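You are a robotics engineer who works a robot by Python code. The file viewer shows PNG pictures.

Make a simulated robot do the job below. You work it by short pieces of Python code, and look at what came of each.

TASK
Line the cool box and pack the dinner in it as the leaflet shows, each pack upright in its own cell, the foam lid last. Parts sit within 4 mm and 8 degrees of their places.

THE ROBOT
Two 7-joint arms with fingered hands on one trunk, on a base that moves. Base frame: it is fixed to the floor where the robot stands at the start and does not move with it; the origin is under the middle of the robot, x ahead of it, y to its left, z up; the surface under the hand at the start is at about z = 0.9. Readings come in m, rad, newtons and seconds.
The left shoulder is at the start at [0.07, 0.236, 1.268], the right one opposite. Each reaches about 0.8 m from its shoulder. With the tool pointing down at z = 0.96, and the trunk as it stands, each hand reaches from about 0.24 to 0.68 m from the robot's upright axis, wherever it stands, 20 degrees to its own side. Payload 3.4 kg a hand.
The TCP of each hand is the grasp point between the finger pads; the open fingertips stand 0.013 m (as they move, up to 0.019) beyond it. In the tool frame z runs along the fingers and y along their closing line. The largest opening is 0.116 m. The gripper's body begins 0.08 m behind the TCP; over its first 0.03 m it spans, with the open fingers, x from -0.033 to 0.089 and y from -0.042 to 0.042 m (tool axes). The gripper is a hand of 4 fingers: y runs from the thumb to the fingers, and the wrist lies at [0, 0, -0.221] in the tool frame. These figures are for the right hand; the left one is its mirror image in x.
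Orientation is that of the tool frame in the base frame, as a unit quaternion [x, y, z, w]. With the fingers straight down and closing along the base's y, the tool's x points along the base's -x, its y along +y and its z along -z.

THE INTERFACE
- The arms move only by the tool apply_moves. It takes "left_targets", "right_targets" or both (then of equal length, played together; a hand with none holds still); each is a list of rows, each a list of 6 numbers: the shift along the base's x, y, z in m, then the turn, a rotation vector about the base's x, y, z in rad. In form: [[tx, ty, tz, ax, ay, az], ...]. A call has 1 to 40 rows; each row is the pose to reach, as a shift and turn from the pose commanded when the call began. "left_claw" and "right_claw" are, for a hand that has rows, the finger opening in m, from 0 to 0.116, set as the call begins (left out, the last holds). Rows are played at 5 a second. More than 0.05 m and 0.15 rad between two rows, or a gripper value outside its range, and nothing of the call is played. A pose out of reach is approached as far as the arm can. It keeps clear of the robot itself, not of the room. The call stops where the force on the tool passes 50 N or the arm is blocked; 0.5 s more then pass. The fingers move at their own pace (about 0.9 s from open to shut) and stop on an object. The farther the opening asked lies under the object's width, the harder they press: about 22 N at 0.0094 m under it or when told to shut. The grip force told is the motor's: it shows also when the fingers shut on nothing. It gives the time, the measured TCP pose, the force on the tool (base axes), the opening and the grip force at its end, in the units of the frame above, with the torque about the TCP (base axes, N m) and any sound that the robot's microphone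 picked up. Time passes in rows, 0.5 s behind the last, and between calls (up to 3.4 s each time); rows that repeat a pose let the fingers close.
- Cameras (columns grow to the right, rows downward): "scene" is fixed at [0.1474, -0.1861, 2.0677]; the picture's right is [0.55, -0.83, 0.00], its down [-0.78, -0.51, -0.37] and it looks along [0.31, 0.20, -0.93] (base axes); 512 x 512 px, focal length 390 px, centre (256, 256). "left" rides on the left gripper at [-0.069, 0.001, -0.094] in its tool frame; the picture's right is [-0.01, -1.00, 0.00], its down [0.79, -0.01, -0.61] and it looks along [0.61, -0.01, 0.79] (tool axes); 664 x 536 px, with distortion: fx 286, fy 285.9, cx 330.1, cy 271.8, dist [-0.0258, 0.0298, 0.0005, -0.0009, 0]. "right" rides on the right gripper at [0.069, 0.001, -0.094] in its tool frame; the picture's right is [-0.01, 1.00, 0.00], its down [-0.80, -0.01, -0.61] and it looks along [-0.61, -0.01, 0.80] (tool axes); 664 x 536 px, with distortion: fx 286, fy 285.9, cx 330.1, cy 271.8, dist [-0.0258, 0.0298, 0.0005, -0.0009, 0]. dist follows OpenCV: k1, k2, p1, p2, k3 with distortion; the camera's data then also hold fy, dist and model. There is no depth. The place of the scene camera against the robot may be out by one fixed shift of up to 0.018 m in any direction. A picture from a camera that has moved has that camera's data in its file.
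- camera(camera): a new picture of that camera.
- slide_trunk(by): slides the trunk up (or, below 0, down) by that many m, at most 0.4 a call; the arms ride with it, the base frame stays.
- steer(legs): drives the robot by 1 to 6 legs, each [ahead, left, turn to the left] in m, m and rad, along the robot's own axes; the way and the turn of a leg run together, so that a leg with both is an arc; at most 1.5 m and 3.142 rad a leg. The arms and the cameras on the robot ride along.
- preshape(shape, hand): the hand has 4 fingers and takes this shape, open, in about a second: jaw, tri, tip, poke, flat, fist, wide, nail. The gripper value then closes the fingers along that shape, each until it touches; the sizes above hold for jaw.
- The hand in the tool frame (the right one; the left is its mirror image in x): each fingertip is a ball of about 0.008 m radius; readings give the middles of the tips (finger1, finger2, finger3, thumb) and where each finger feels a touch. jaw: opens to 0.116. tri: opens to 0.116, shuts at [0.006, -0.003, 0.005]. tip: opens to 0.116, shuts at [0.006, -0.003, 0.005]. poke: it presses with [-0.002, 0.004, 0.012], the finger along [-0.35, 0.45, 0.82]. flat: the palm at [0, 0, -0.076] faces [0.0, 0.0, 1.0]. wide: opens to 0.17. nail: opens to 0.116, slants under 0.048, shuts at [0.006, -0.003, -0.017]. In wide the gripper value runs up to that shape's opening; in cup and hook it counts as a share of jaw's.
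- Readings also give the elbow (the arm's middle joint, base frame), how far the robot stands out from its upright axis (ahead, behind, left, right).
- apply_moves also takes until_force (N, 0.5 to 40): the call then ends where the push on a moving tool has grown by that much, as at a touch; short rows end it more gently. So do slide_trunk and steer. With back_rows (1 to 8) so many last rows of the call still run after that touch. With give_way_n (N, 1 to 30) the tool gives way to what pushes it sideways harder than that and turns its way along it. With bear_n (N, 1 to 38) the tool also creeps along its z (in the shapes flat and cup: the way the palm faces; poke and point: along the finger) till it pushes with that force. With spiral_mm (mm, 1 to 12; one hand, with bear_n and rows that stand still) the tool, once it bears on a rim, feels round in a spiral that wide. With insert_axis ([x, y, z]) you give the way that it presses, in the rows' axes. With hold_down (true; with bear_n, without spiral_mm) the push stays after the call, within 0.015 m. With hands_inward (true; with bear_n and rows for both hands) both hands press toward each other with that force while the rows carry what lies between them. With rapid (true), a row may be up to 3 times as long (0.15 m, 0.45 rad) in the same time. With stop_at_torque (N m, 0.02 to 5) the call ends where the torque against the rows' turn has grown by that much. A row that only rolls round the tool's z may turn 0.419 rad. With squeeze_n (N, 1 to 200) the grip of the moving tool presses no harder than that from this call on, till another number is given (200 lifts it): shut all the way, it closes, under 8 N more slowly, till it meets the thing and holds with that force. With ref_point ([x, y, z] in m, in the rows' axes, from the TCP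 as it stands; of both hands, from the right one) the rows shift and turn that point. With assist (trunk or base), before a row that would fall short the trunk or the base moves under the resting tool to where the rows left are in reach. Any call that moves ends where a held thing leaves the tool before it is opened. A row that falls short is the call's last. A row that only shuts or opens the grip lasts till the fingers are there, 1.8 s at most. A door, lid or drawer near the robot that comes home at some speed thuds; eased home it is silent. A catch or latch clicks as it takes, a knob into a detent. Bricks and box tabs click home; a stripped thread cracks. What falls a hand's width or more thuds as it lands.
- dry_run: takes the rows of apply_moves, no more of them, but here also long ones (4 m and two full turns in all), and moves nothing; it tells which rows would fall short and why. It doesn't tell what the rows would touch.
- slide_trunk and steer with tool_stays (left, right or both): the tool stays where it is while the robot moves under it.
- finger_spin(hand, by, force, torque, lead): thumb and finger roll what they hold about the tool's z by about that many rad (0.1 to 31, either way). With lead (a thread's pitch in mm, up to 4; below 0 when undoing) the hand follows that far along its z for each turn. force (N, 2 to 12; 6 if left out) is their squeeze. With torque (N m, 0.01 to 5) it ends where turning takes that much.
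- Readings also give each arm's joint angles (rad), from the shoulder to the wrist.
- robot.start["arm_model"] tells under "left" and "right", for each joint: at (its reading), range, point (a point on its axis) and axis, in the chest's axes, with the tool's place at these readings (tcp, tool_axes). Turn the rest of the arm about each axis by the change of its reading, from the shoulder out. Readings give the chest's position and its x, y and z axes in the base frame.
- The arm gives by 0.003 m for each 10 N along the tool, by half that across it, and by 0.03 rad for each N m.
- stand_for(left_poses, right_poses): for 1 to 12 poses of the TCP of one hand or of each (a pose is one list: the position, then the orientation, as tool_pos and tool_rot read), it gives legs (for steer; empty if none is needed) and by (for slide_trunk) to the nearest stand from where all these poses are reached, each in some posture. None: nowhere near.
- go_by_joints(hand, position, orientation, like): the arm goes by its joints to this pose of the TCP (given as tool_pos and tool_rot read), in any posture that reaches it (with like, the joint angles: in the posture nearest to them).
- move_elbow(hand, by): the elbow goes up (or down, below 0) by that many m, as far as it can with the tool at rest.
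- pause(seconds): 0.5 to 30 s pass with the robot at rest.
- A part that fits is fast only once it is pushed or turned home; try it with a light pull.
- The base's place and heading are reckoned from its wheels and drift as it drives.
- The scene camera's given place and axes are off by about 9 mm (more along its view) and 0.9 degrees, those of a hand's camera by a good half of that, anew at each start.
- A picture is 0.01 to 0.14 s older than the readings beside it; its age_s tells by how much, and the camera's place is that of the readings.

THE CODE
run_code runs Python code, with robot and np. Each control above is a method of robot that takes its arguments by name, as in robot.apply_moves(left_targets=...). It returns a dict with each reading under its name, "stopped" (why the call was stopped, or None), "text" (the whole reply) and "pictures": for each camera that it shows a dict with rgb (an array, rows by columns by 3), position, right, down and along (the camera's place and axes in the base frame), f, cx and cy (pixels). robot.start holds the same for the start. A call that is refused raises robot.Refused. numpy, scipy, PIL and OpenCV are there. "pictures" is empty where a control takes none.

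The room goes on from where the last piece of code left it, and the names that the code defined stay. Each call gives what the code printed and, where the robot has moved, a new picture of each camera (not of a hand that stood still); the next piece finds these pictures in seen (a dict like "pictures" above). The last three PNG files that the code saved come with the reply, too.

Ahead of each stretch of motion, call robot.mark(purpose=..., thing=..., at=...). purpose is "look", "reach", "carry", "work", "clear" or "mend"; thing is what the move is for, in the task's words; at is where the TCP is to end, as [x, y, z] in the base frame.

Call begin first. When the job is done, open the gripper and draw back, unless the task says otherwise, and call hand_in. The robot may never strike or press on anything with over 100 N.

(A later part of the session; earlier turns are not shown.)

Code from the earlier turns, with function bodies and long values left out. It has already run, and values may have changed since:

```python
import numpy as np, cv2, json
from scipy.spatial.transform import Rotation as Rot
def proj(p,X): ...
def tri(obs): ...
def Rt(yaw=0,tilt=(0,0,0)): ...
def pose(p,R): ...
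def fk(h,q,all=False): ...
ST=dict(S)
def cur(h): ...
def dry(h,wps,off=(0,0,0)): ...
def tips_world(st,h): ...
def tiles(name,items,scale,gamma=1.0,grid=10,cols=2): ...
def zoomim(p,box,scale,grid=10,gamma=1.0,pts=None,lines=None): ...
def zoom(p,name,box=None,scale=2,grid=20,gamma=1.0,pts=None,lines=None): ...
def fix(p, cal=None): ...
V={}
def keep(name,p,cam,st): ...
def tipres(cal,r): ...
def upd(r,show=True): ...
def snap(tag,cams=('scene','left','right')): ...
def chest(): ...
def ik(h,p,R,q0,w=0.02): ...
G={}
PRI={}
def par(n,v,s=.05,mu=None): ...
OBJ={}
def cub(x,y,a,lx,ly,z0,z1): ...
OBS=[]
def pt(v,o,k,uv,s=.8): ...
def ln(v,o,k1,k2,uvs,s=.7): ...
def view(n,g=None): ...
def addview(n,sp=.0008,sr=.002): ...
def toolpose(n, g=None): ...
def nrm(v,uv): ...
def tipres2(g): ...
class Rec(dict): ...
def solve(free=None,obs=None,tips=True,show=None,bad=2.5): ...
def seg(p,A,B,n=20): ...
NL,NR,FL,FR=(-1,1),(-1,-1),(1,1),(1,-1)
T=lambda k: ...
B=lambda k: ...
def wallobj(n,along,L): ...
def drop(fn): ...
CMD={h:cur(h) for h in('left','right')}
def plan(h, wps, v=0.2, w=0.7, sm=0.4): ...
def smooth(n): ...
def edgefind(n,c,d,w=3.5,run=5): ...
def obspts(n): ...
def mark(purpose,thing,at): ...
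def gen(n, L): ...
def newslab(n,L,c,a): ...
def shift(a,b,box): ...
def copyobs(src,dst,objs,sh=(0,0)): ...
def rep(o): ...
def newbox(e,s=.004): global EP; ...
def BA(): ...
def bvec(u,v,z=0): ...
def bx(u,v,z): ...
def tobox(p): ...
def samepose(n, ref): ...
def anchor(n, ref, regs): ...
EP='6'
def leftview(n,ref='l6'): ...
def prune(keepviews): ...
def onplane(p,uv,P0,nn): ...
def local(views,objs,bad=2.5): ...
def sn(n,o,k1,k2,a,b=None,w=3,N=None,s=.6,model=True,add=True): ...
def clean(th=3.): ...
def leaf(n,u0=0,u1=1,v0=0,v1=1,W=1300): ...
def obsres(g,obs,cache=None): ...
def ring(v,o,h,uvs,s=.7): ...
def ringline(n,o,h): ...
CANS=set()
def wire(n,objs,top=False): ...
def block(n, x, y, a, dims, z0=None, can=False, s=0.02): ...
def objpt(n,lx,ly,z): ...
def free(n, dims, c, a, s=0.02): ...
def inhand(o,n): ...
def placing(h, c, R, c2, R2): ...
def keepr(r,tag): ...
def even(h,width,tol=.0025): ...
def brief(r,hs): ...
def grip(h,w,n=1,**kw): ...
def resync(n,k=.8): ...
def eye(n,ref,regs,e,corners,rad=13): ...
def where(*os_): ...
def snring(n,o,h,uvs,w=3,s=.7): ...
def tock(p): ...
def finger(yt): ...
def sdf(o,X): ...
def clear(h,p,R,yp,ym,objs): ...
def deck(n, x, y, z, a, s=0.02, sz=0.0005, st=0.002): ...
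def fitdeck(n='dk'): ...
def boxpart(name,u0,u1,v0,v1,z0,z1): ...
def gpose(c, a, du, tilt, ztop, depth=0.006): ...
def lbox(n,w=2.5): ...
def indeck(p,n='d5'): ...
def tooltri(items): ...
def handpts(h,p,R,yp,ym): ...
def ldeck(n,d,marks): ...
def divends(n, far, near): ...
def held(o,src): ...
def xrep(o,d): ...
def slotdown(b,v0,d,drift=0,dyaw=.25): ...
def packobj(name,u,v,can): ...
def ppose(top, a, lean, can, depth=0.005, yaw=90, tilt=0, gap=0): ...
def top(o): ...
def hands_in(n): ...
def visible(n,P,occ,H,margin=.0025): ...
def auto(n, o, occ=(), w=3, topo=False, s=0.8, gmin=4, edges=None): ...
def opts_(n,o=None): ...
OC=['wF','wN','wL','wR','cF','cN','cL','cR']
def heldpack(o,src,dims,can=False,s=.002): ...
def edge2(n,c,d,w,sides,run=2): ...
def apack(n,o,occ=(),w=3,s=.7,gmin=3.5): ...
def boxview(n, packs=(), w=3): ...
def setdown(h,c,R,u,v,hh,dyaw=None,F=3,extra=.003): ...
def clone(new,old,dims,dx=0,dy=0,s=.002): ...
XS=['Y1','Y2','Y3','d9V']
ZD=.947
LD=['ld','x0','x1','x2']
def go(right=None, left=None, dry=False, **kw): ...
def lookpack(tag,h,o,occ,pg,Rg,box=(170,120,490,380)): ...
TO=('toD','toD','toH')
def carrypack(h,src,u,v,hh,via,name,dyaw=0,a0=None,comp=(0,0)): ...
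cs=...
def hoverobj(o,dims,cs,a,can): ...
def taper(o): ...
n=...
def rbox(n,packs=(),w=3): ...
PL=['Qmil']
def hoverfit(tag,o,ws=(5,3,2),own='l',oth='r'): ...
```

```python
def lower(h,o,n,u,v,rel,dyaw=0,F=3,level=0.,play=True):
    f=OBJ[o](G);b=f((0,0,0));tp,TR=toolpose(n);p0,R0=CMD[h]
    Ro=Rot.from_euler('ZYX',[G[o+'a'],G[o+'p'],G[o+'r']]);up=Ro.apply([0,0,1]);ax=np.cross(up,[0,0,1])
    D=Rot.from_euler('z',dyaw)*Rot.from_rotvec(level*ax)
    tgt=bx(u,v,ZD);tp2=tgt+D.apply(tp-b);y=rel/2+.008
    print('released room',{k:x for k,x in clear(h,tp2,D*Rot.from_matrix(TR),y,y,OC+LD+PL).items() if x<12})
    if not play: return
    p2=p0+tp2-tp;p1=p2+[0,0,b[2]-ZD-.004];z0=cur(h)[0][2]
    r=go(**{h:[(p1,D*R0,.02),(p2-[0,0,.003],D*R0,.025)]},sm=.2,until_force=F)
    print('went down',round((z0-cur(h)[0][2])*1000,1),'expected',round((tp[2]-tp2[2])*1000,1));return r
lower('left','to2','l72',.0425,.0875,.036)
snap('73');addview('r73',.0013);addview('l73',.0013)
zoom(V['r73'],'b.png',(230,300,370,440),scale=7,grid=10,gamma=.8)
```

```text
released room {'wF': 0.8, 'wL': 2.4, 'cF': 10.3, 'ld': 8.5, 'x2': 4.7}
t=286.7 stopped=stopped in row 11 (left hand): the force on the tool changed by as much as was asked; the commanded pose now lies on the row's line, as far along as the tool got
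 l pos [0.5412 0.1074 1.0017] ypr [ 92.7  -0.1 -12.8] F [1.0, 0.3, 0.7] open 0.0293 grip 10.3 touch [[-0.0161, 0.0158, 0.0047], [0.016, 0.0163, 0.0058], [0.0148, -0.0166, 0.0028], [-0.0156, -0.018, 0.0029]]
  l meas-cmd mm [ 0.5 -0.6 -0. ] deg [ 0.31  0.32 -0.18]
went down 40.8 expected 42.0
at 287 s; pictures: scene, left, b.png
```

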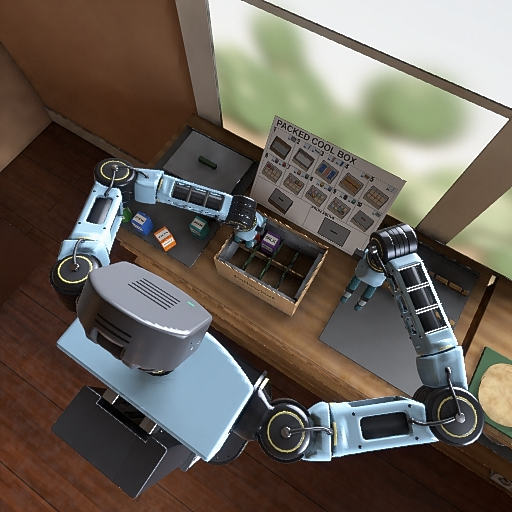

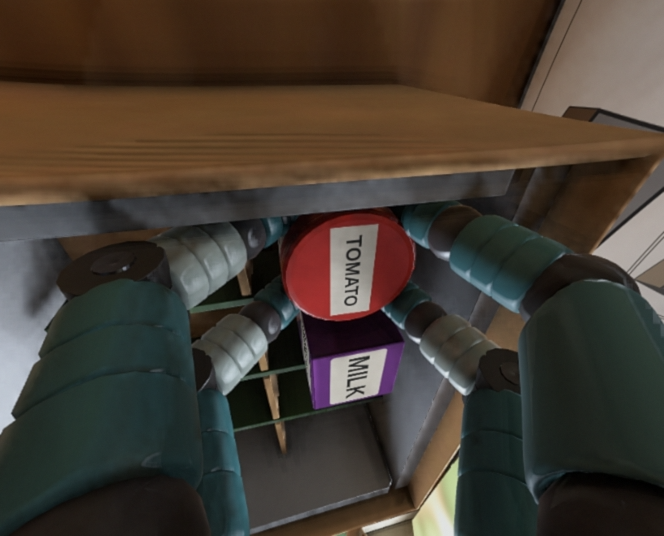

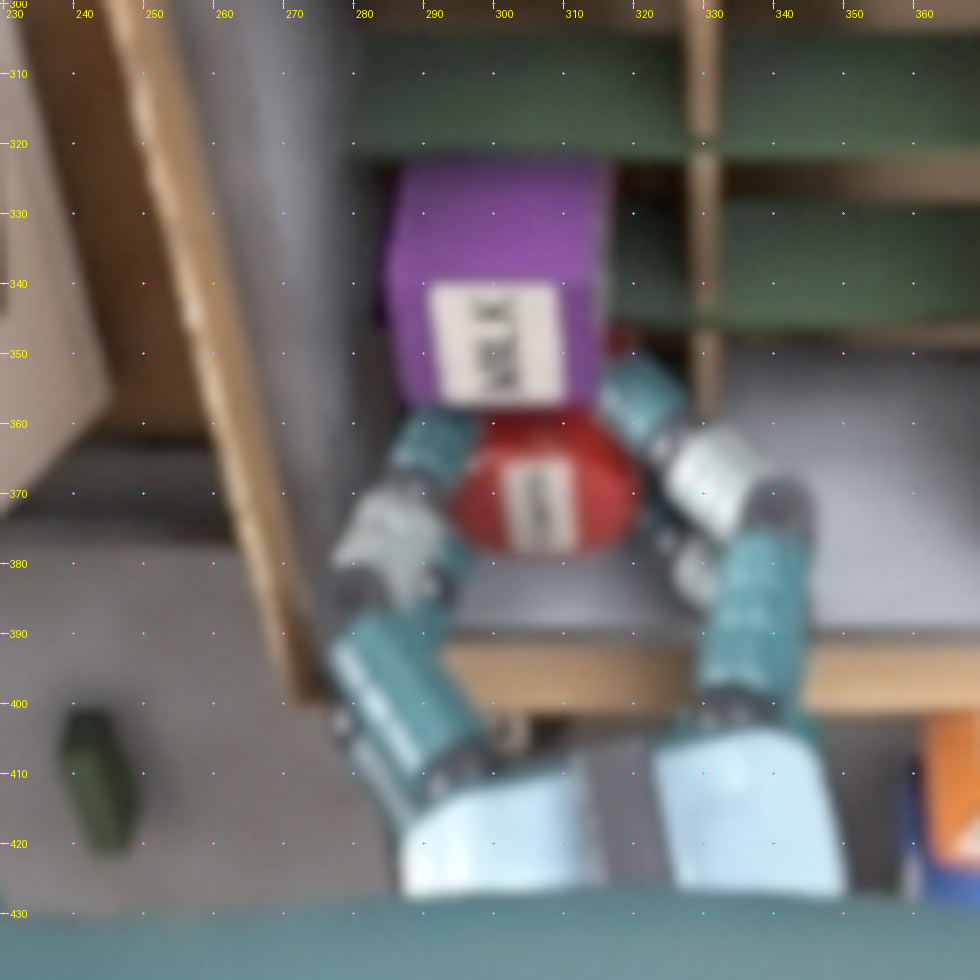

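```python
def follow(new,old,dims,n0,n1,can):
    # the held pack rides with the hand from picture n0 to picture n1
    t0,T0=toolpose(n0);t1,T1=toolpose(n1);c=t1+T1@T0.T@(np.array([G[old+k] for k in 'xyz'])-t0)
    e=(Rot.from_matrix(T1@T0.T)*Rot.from_euler('ZYX',[G[old+'a'],G[old+'p'],G[old+'r']])).as_euler('ZYX')
    hoverobj(new,dims,c,e[0],can);par(new+'p',e[1],.01);par(new+'r',e[2],.01)
    if can: taper(new)
follow('to3','to2',TO,'l72','l73',True);PRI['to3z']=(ZD+.0005+G['toH']/2,.001)
c,R=hoverfit('73','to3',ws=(4,3,2))
zoom(V['l73'],'a.png',(150,100,664,536),scale=2.3,grid=0,gamma=.6,lines=wire('l73',['to3'])+wire('l73',XS+['box30','Qmil'],top=True),pts=opts_('l73'))
zoom(V['r73'],'b.png',(230,300,370,440),scale=7,grid=0,gamma=.8,lines=wire('r73',['to3','box30','Qmil','d9V'],top=True),pts=opts_('r73'))
```

```text
rms 0.85 n 18
to3x=0.5420(0.4) to3y=0.1105(0.4) to3z=0.9804(0.3) to3a=0.0487(0.1) to3p=-0.0180(10.0) to3r=-0.0171(10.0)
rms 0.83 n 18
to3x=0.5423(0.4) to3y=0.1101(0.4) to3z=0.9797(0.3) to3a=0.0487(0.1) to3p=-0.0180(10.0) to3r=-0.0170(10.0)
rms 0.76 n 18
to3x=0.5424(0.4) to3y=0.1101(0.4) to3z=0.9798(0.3) to3a=0.0487(0.1) to3p=-0.0179(10.0) to3r=-0.0170(10.0)
tool [0.5412 0.1095 1.0018] cmd [0.5407 0.108  1.0017] in hand [-0.6  3.7 21.7] obj in box [ 39.7  90.2 979.8] ypr [ 0.   -1.03 -0.97]
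bottom [ 40.3  89.7 948.1] top [  39.1   90.8 1011.6]
at 287 s; pictures: a.png, b.png
```

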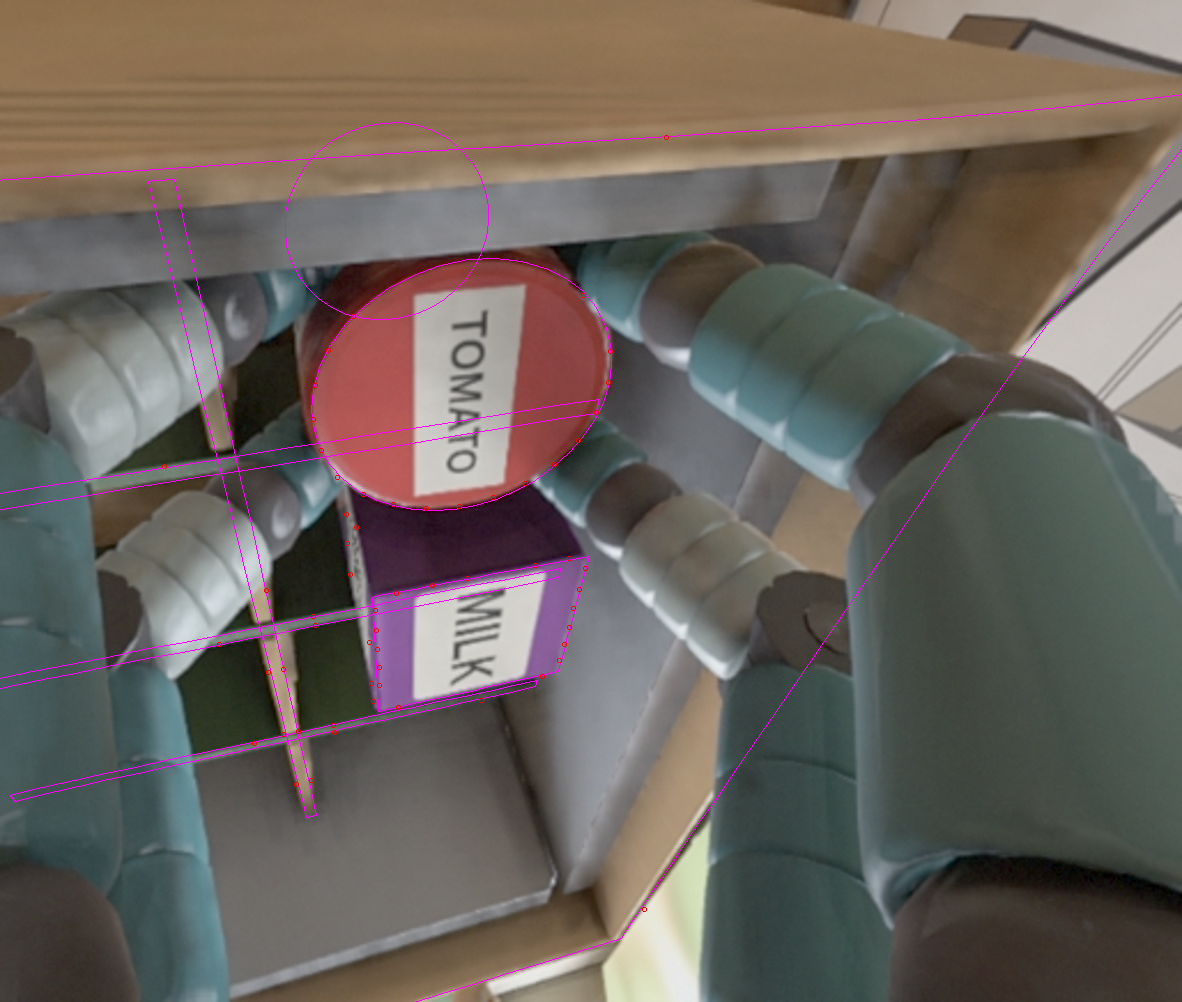

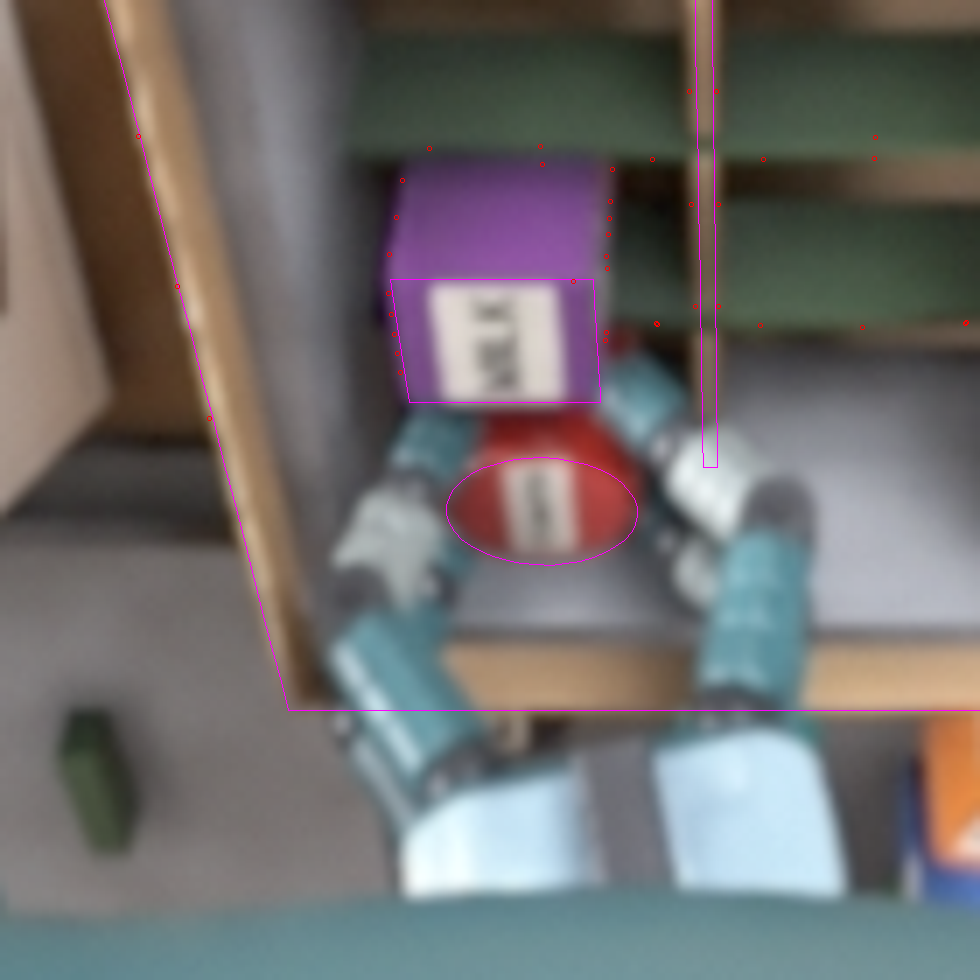

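```python
p0,R0=CMD['left']
go(left=[(p0+bvec(.0016,-.0012,.0002),R0,.008)],sm=0)
snap('74');addview('r74',.0013);addview('l74',.0013)
follow('to4','to3',TO,'l73','l74',True);PRI['to4z']=(ZD+.001+G['toH']/2,.001)
c,R=hoverfit('74','to4',ws=(4,3,2))
zoom(V['l74'],'a.png',(150,100,664,536),scale=2.3,grid=0,gamma=.6,lines=wire('l74',['to4'])+wire('l74',XS+['box30','Qmil'],top=True),pts=opts_('l74'))
```

```text
t=287.8 stopped=None
 l pos [0.5427 0.1073 1.0029] ypr [ 92.9  -0.1 -12.9] F [0.1, 0.1, -1.2] open 0.0293 grip 9.6 touch [[-0.0164, 0.0171, 0.0045], [0.0168, 0.0161, 0.0053], [0.0153, -0.0168, 0.0029], [-0.0156, -0.0186, 0.003]]
  l meas-cmd mm [0.4 0.4 1. ] deg [ 0.29  0.16 -0.02]
rms 0.9 n 18
to4x=0.5441(0.4) to4y=0.1093(0.4) to4z=0.9802(0.3) to4a=0.0487(0.1) to4p=-0.0193(10.0) to4r=-0.0169(10.0)
rms 0.83 n 18
to4x=0.5440(0.4) to4y=0.1095(0.4) to4z=0.9804(0.3) to4a=0.0487(0.1) to4p=-0.0193(10.0) to4r=-0.0170(10.0)
rms 0.76 n 18
to4x=0.5440(0.4) to4y=0.1095(0.4) to4z=0.9805(0.3) to4a=0.0487(0.1) to4p=-0.0193(10.0) to4r=-0.0170(10.0)
tool [0.5428 0.1084 1.0023] cmd [0.5423 0.1069 1.0019] in hand [-1.   3.6 21.5] obj in box [ 41.3  89.5 980.5] ypr [ 0.   -1.11 -0.97]
bottom [ 41.9  89.  948.8] top [  40.7   90.1 1012.3]
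at 288 s; pictures: scene, a.png
```

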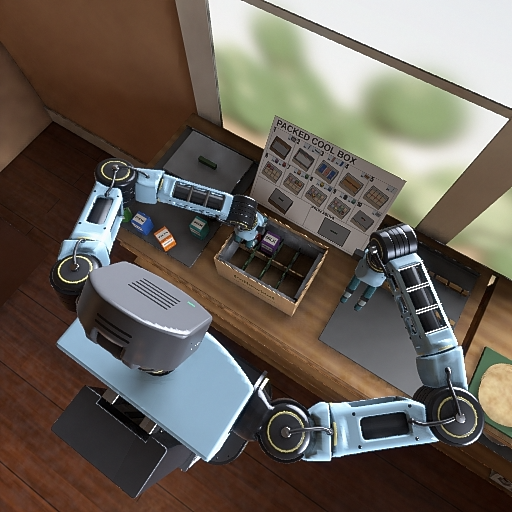

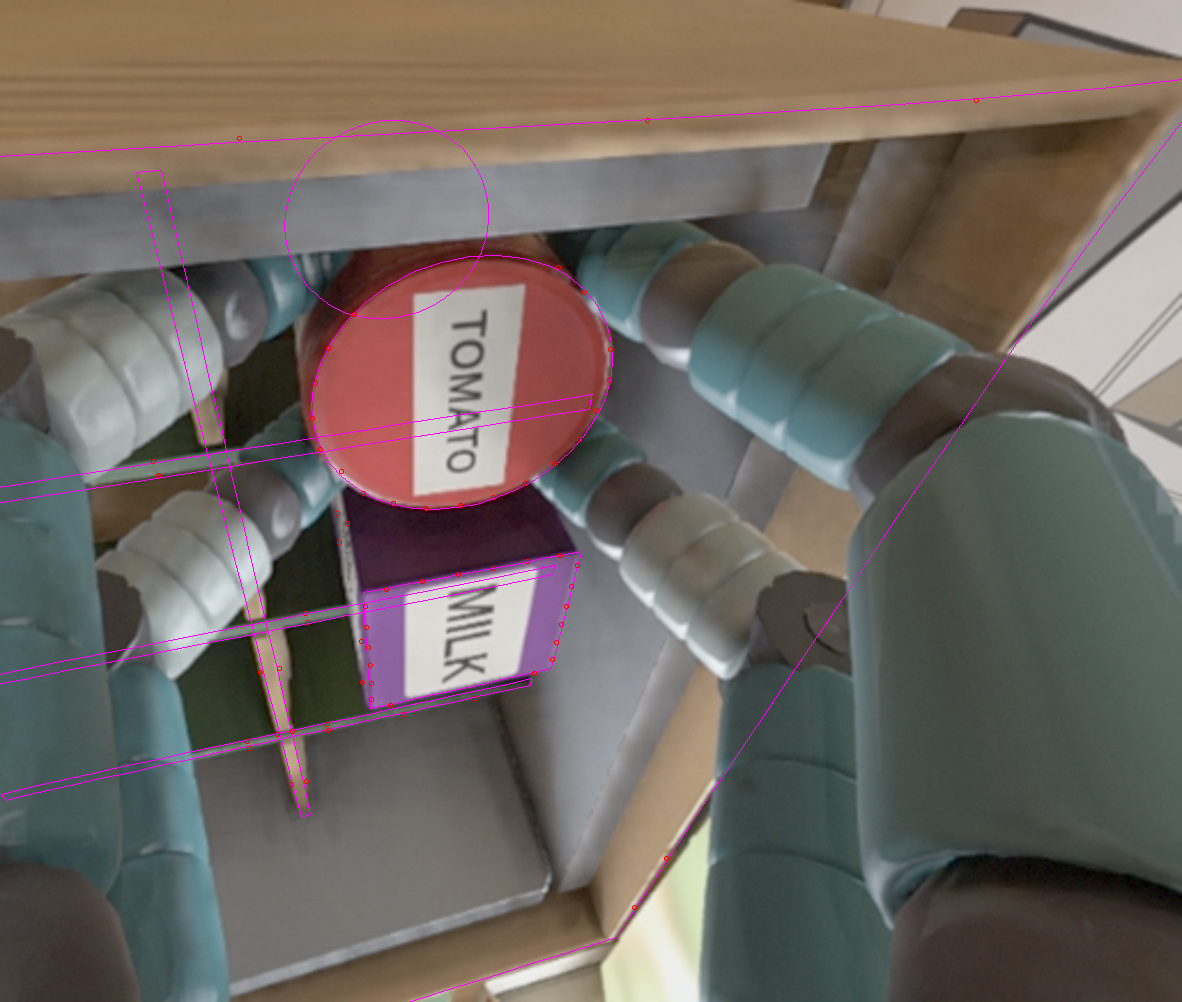

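```python
def release(h,w,name,d=(0,0,-.0007),up=.045):
    p0,R0=CMD[h];mark('clear',name,p0+[0,0,up])
    go(**{h:[(p0+bvec(*d),R0,.01)],h[0]+'c':w},sm=0,hold=2)
    print(ST[h+'_fingertips'])
    assert ST[h+'_opening']>w-.003 and ST[h+'_grip_force']<2
    p0,R0=CMD[h];go(**{h:[(p0+[0,0,.015],R0,.04),(p0+[0,0,up],R0,.1)]},sm=.2)
release('left',.037,'tomato',(.0005,-.0005,-.0007))
snap('75');addview('r75',.0013);addview('l75',.0013)
def placed(o,dims,u,v,can,tag,own='l',oth='r',a=None):
    block(o,*bx(u,v,0)[:2],BA() if a is None else a,dims,z0=.9475,can=can,s=.003);PRI[o+'z']=(.9475,.0005)
    if can: taper(o)
    for w in(4,3,2):
        boxview(own+tag,PL+[o],min(w,3));(rbox(oth+tag,PL+[o],min(w,2.5)) if oth=='r' else lbox(oth+tag))
        for n in(own+tag,oth+tag):
            for q in PL+[o]: apack(n,q,[x for x in PL+[o]+XS+OC if x!=q],w=w if q==o else 2,s=.7 if q==o else 1.)
        local([own+tag,oth+tag],[o],bad=3.5)
    where(o);PL.append(o)
placed('Qtom',TO,.042,.089,True,'75')
zoom(V['l75'],'a.png',(100,80,540,500),scale=2.5,grid=0,gamma=.6,lines=wire('l75',XS+['box30']+PL,top=True),pts=opts_('l75',['Qtom']))
zoom(V['r75'],'b.png',(230,265,430,425),scale=5.5,grid=0,gamma=.8,lines=wire('r75',XS+['box30']+PL,top=True),pts=opts_('r75',['Qtom']))
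```

```text
t=288.9 stopped=None
 l pos [0.5432 0.1058 1.001 ] ypr [ 92.9  -0.1 -12.9] F [0.54, 0.1, -0.03] open 0.0365 grip 0.1 touch None
  l meas-cmd mm [ 0.4 -0.6 -0.2] deg [ 0.29  0.16 -0.02]
[[-0.019, 0.0265, 0.004], [0.0192, 0.025, 0.0037], [0.0194, -0.0242, 0.0043], [-0.0189, -0.0266, 0.0037]]
t=290.6 stopped=None
 l pos [0.5438 0.1081 1.0456] ypr [ 92.9  -0.1 -12.9] F [0.3, -0.4, -0.2] open 0.0385 grip 0.1 touch None
  l meas-cmd mm [ 1.   1.7 -0.6] deg [ 0.29  0.16 -0.02]
rms 1.06 n 15
Qtomx=0.5457(0.2) Qtomy=0.1083(0.2) Qtomz=0.9480(0.4)
rms 0.77 n 15
Qtomx=0.5461(0.2) Qtomy=0.1079(0.2) Qtomz=0.9476(0.4)
rms 0.69 n 15
Qtomx=0.5462(0.2) Qtomy=0.1079(0.2) Qtomz=0.9475(0.4)
Qtom [43.4 87.8] yaw
at 291 s; pictures: scene, left, a.png, b.png
```

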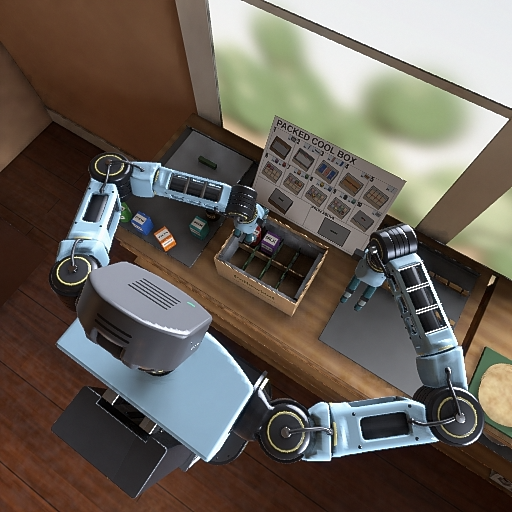

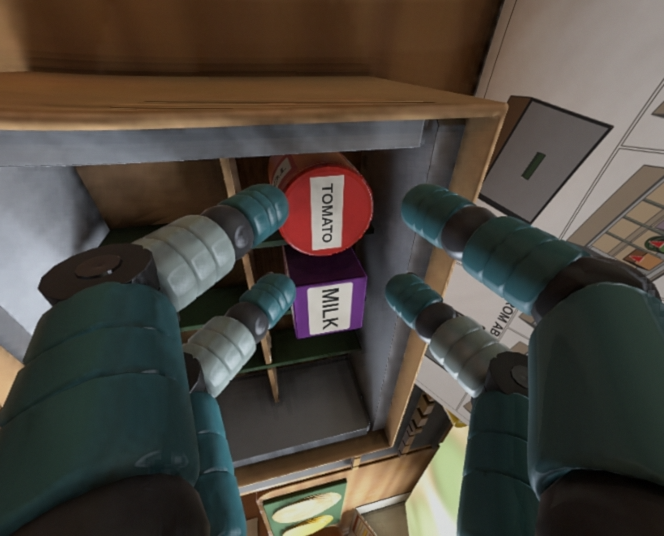

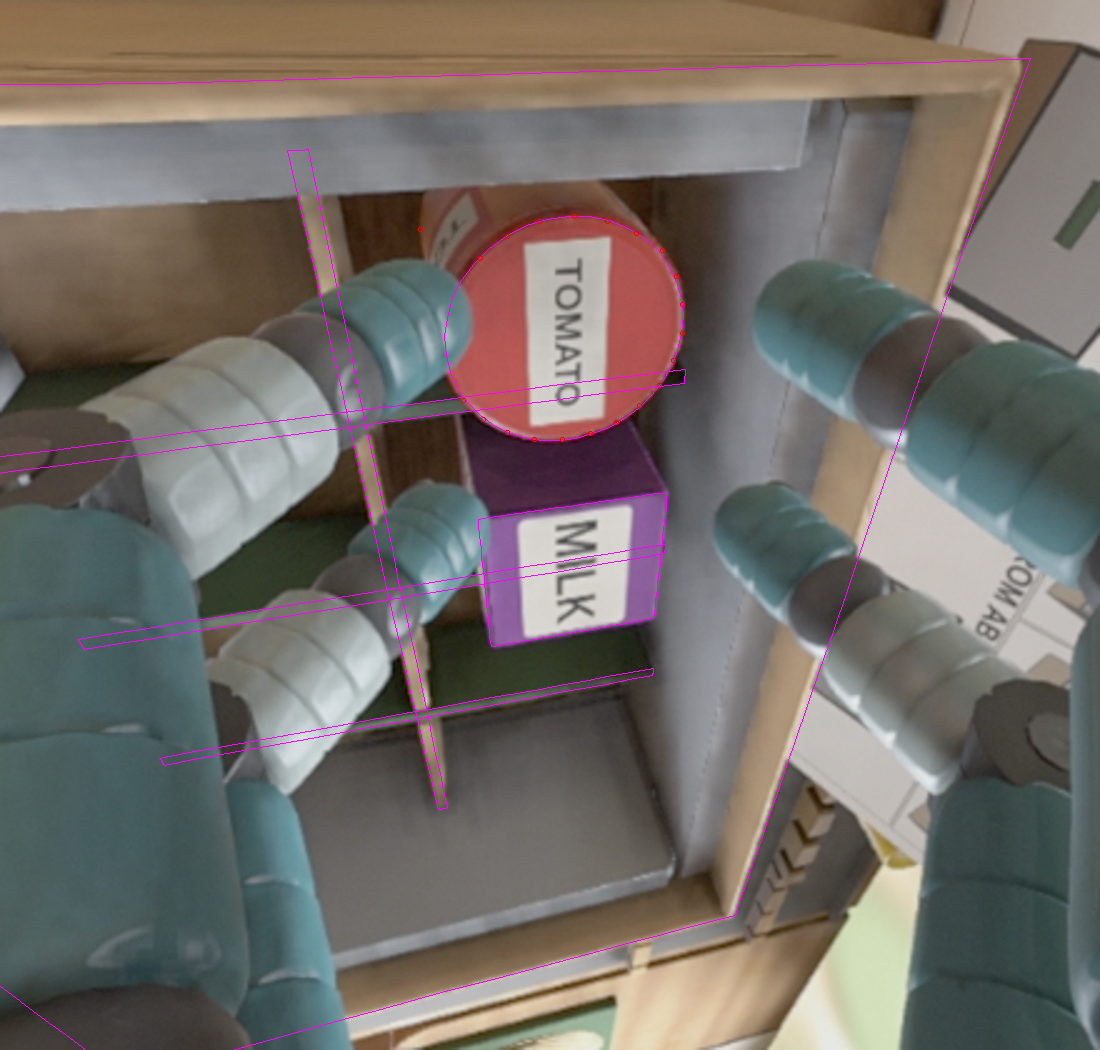

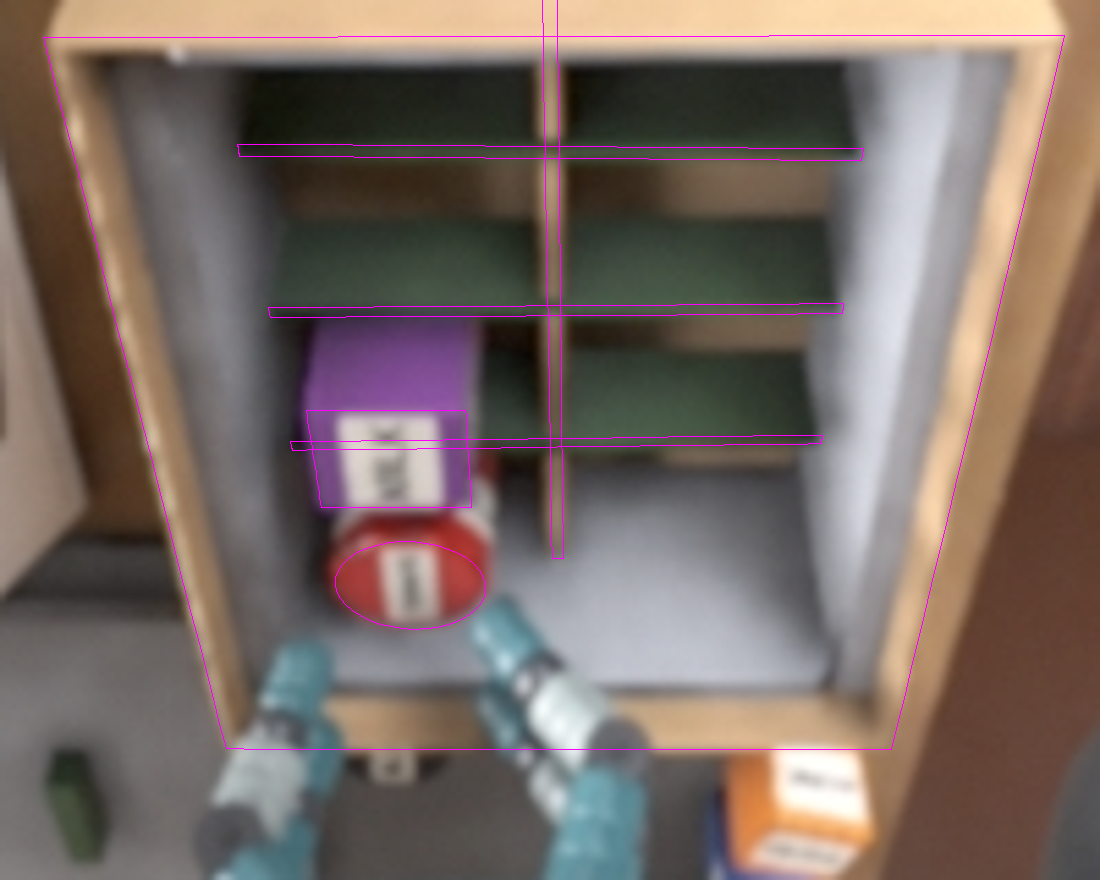

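```python
ZD=.9475
resync('l75',.7)
NO=('noW','noL','noH');print([G[k] for k in NO])
pg,Rg,y=ppose(top('noo'),G['nooa'],16,False,depth=.005);print(pg,clear('left',pg,Rg,.035,.035,['noo','che','cre']))
packobj('me',.0425,-.0875,False);pb,Rb_,y=ppose(bx(.0425,-.0875,ZD+.0643),BA(),16,False,depth=.005,gap=.0012);print(2*y-.016,clear('left',pb,Rb_,y,y,OC+LD+PL+['me']))
p0,R0=CMD['left']
W=[(p0+[-.005,.01,.04],R0),(np.array([.47,.22,1.085]),R0),(pg+[.01,-.01,.075],Rg),(pg+[0,0,.04],Rg,.12),(pg,Rg,.05)]
mark('reach','noodle',pg)
go(left=W,lc=.054,squeeze_n=200)
d=lookpack('76','left','noo',[],pg,Rg)
```

```text
resync left [1.5 1.1 0.1] [0.31 0.08 0.14]
[np.float64(0.04189346006625533), np.float64(0.04197762837342509), np.float64(0.06445663011843768)]
[0.3917 0.3439 0.9652] {'noo': 4.8, 'che': 39.7, 'cre': 37.9}
0.04683408592604077 {'wF': -0.9, 'wN': 56.7, 'wL': 128.7, 'wR': 2.3, 'cF': 10.3, 'cN': 68.8, 'cL': 136.7, 'cR': 15.1, 'ld': 4.4, 'x0': 4.2, 'x1': 59.4, 'x2': 109.1, 'Qmil': 67.9, 'Qtom': 98.6, 'me': 1.3}
t=294.9 stopped=None
 l pos [0.3917 0.3434 0.9636] ypr [ 72.1  -0.3 -16.2] F [-0.4, 0.4, 0.3] open 0.0536 grip 0.1 touch None
  l meas-cmd mm [-0.  -0.5 -1.6] deg [ 0.27 -0.26 -0.35]
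rms 1.79 n 6
  bad ('l76', 'noo', (-1, 1, 0), (1, 1, 0)) [-1.5  4.6  4.5 -1.1 -0.9 -0.7]

rms 1.08 n 6

rms 1.0 n 6

52 hand is off by [ 0.1 -0.3 -0.2] in tool [ 0.2 -0.1  0.3]
at 295 s; pictures: scene, left, a.png
```

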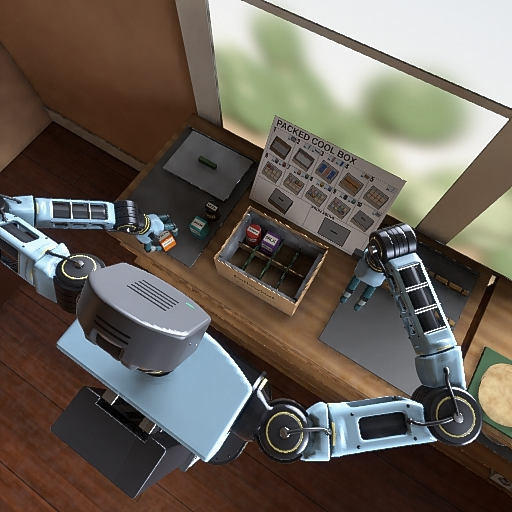

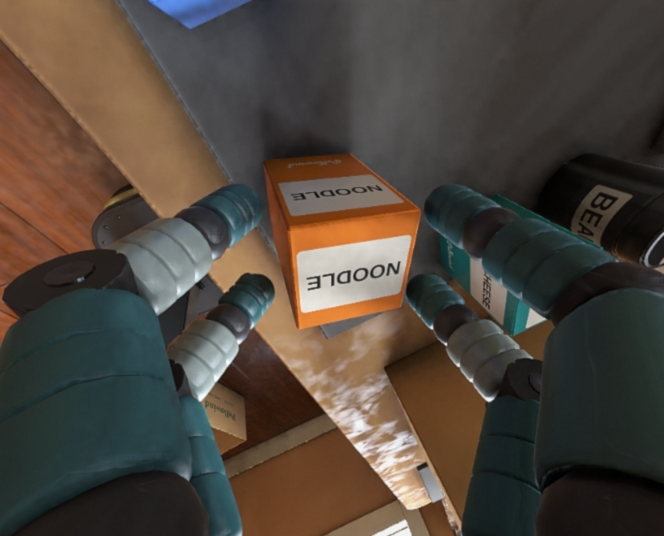

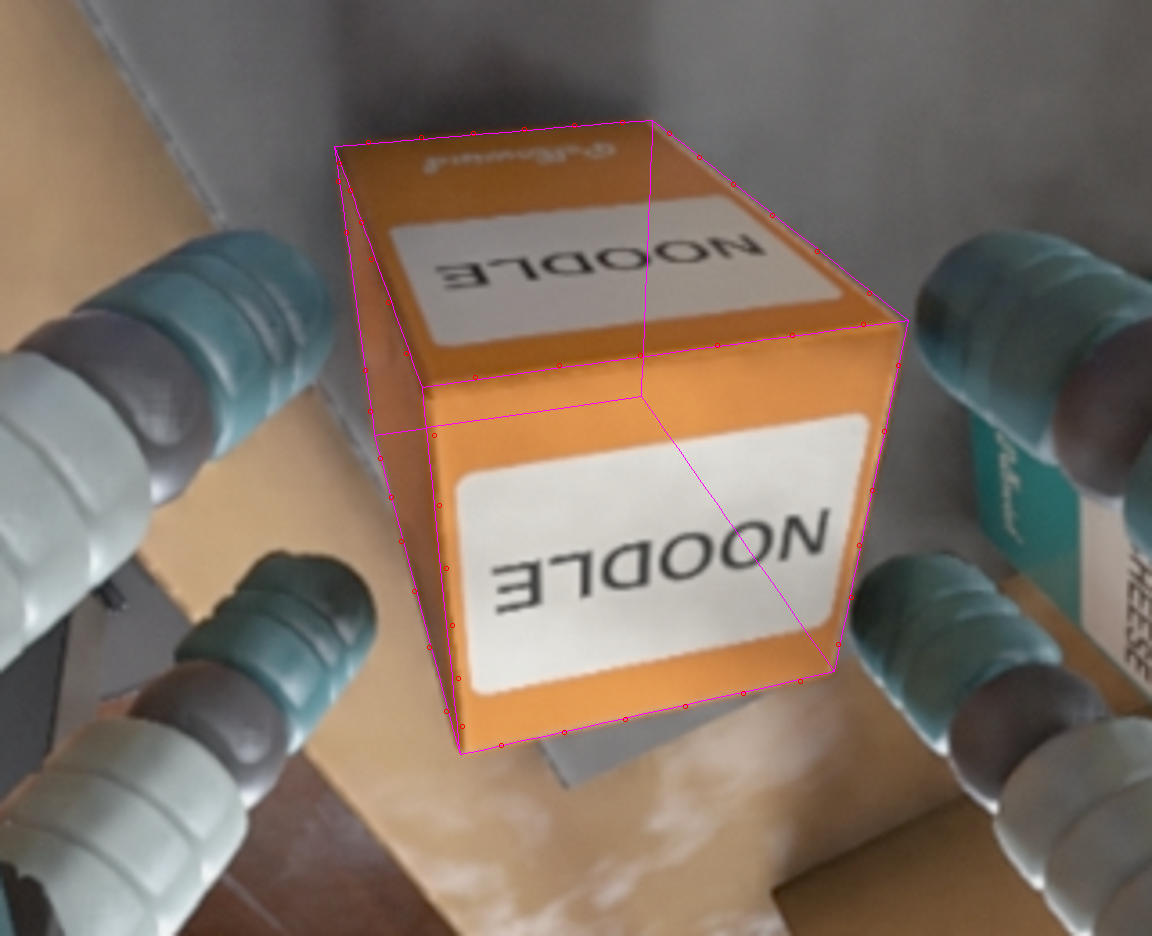

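```python
import inspect
snap('77')
from PIL import Image
for n,fn in(('l77','a.png'),('r77','b.png'),('s77','c.png')):
    Image.fromarray(V[n]['rgb']).resize((V[n]['rgb'].shape[1]*2,V[n]['rgb'].shape[0]*2),Image.LANCZOS).save(fn)
print(ST['left_opening'],ST['left_fingertips'])
```

```text
0.0536 [[-0.0188, 0.035, 0.0039], [0.0189, 0.0349, 0.0043], [0.0184, -0.0352, 0.0036], [-0.019, -0.0351, 0.0037]]
at 295 s; pictures: a.png, b.png, c.png
```

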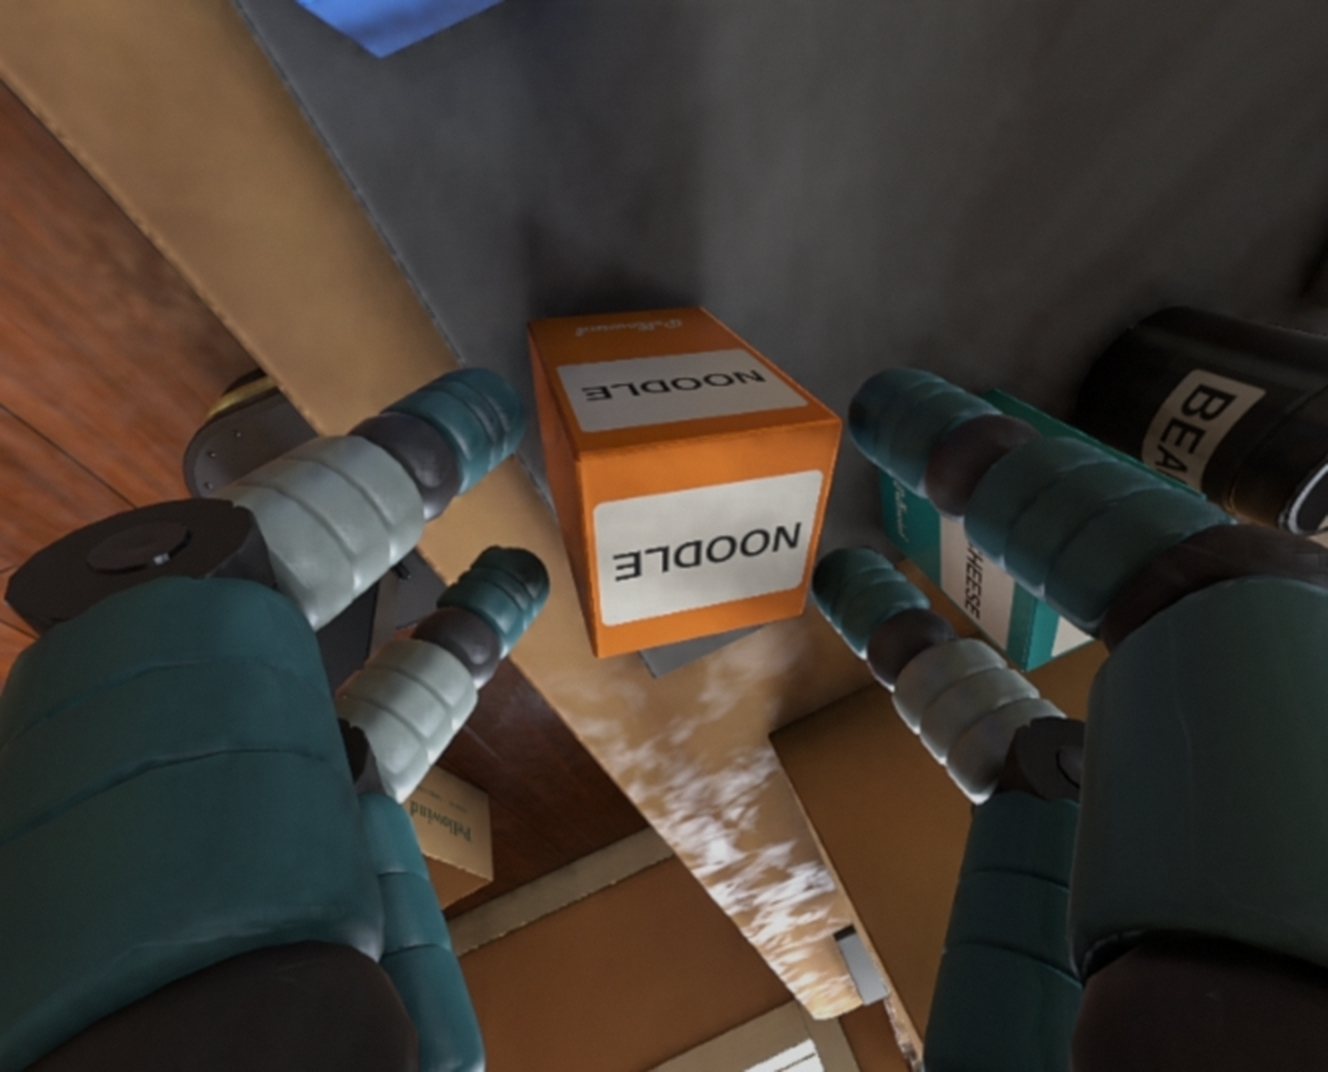

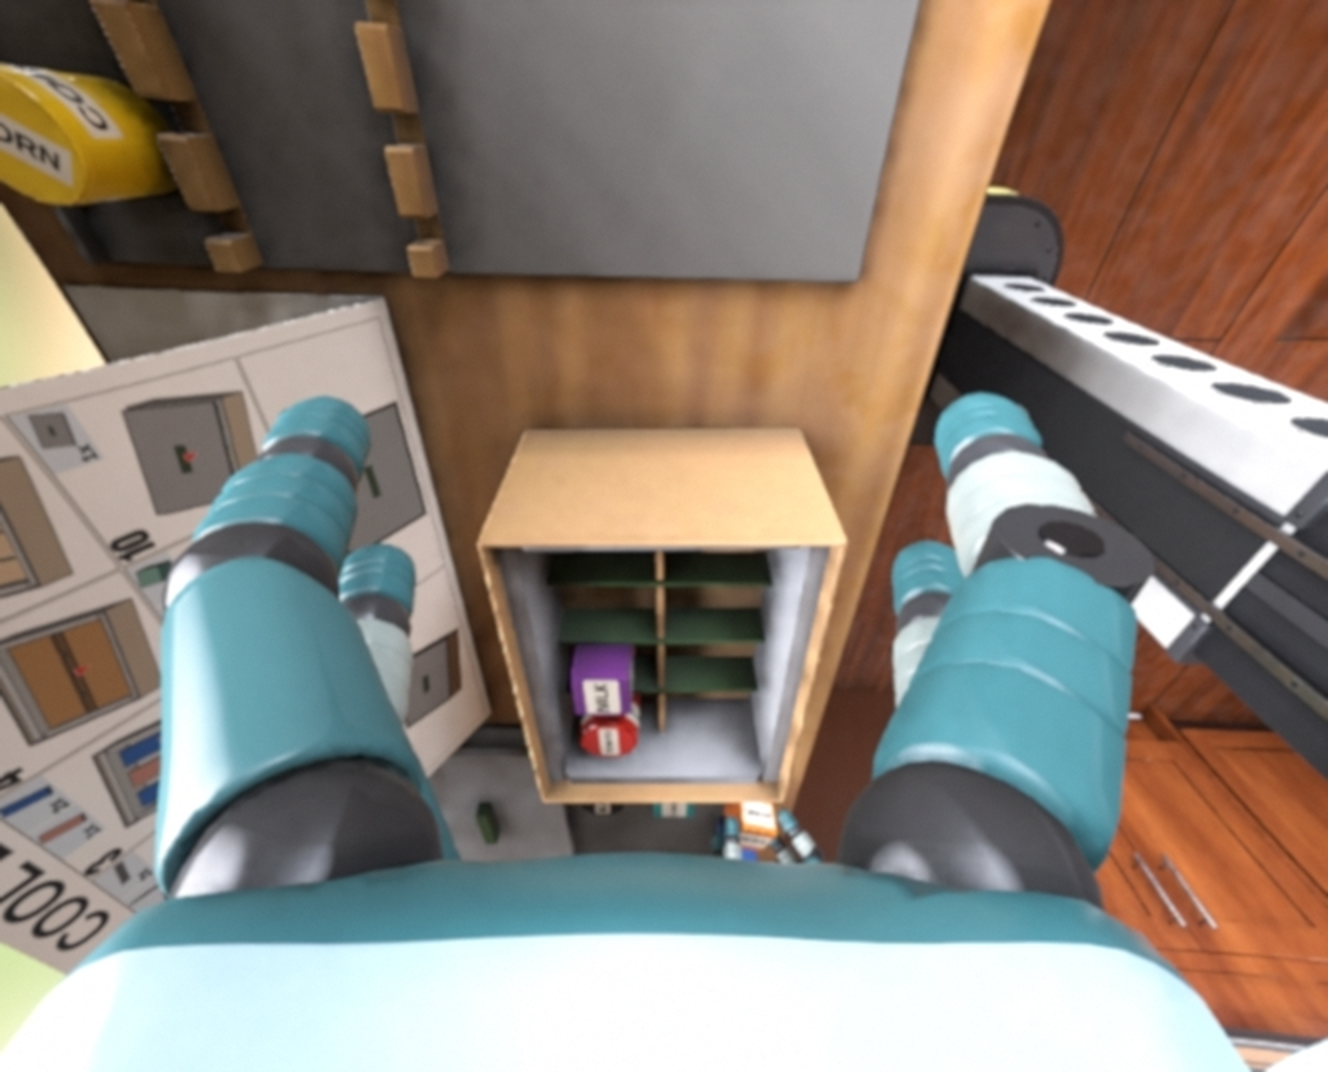

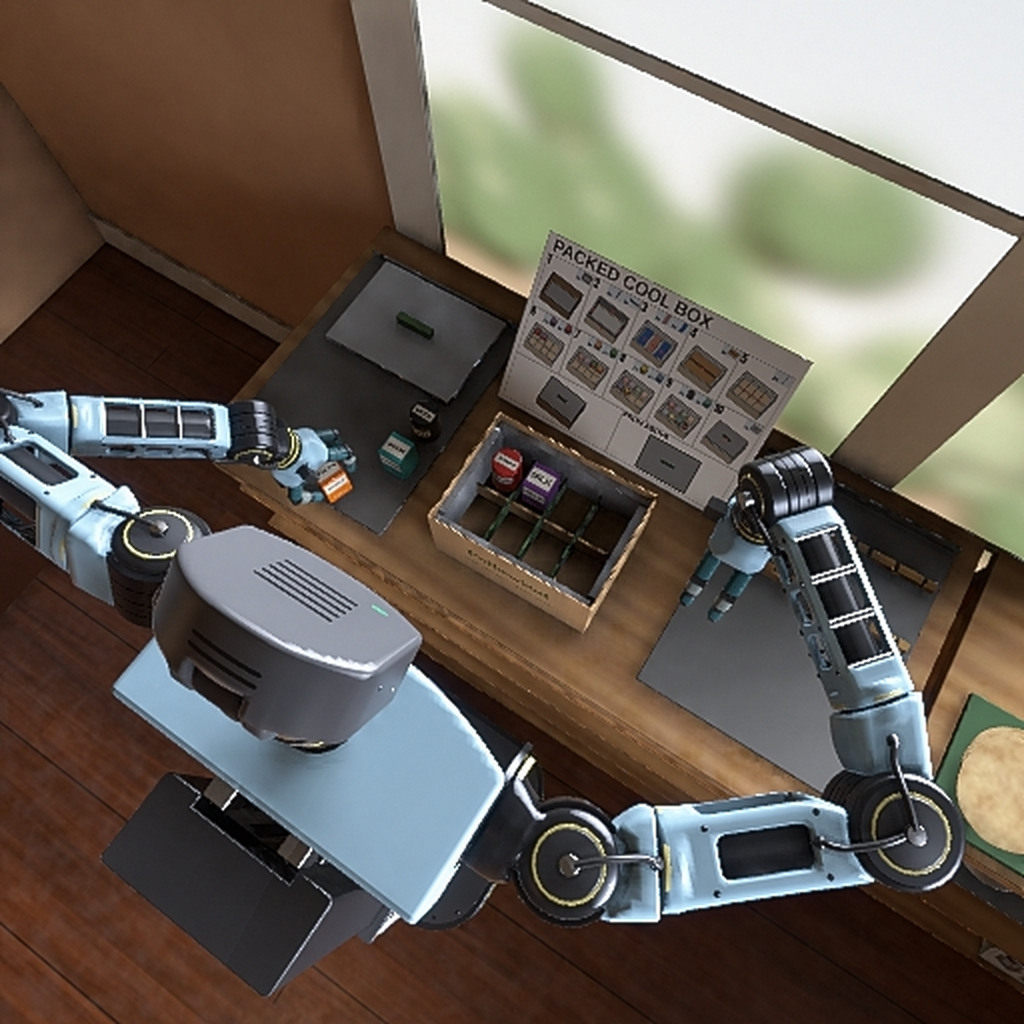

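```python
grip('left',0.0,squeeze_n=10)
print(ST['left_touch'],ST['left_fingertips'])
d=lookpack('78','left','noo',[],CMD['left'][0],CMD['left'][1])
```

```text
t=296.1 stopped=None
 l pos [0.3914 0.3432 0.9637] ypr [ 72.1  -0.3 -16.2] F [0.13, -0.06, -0.16] open 0.0395 grip 9.9 touch [[-0.0192, 0.0229, 0.0058], [0.0192, 0.0229, 0.0058], [0.019, -0.0211, 0.0034], [-0.0192, -0.0208, 0.0037]]
[[-0.0192, 0.0229, 0.0058], [0.0192, 0.0229, 0.0058], [0.019, -0.0211, 0.0034], [-0.0192, -0.0208, 0.0037]] [[-0.0192, 0.0281, 0.0055], [0.0191, 0.0283, 0.0046], [0.0183, -0.0267, 0.0041], [-0.0196, -0.0266, 0.0047]]
rms 1.62 n 6
  bad ('l78', 'noo', (-1, 1, 0), (1, 1, 0)) [-1.2 -1.2  4.4 -1.  -0.9 -0.5]

rms 1.1 n 6

rms 1.0 n 6

40 hand is off by [-0.  -0.3 -0. ] in tool [ 0.3 -0.   0. ]
at 296 s; pictures: scene, left, a.png
```

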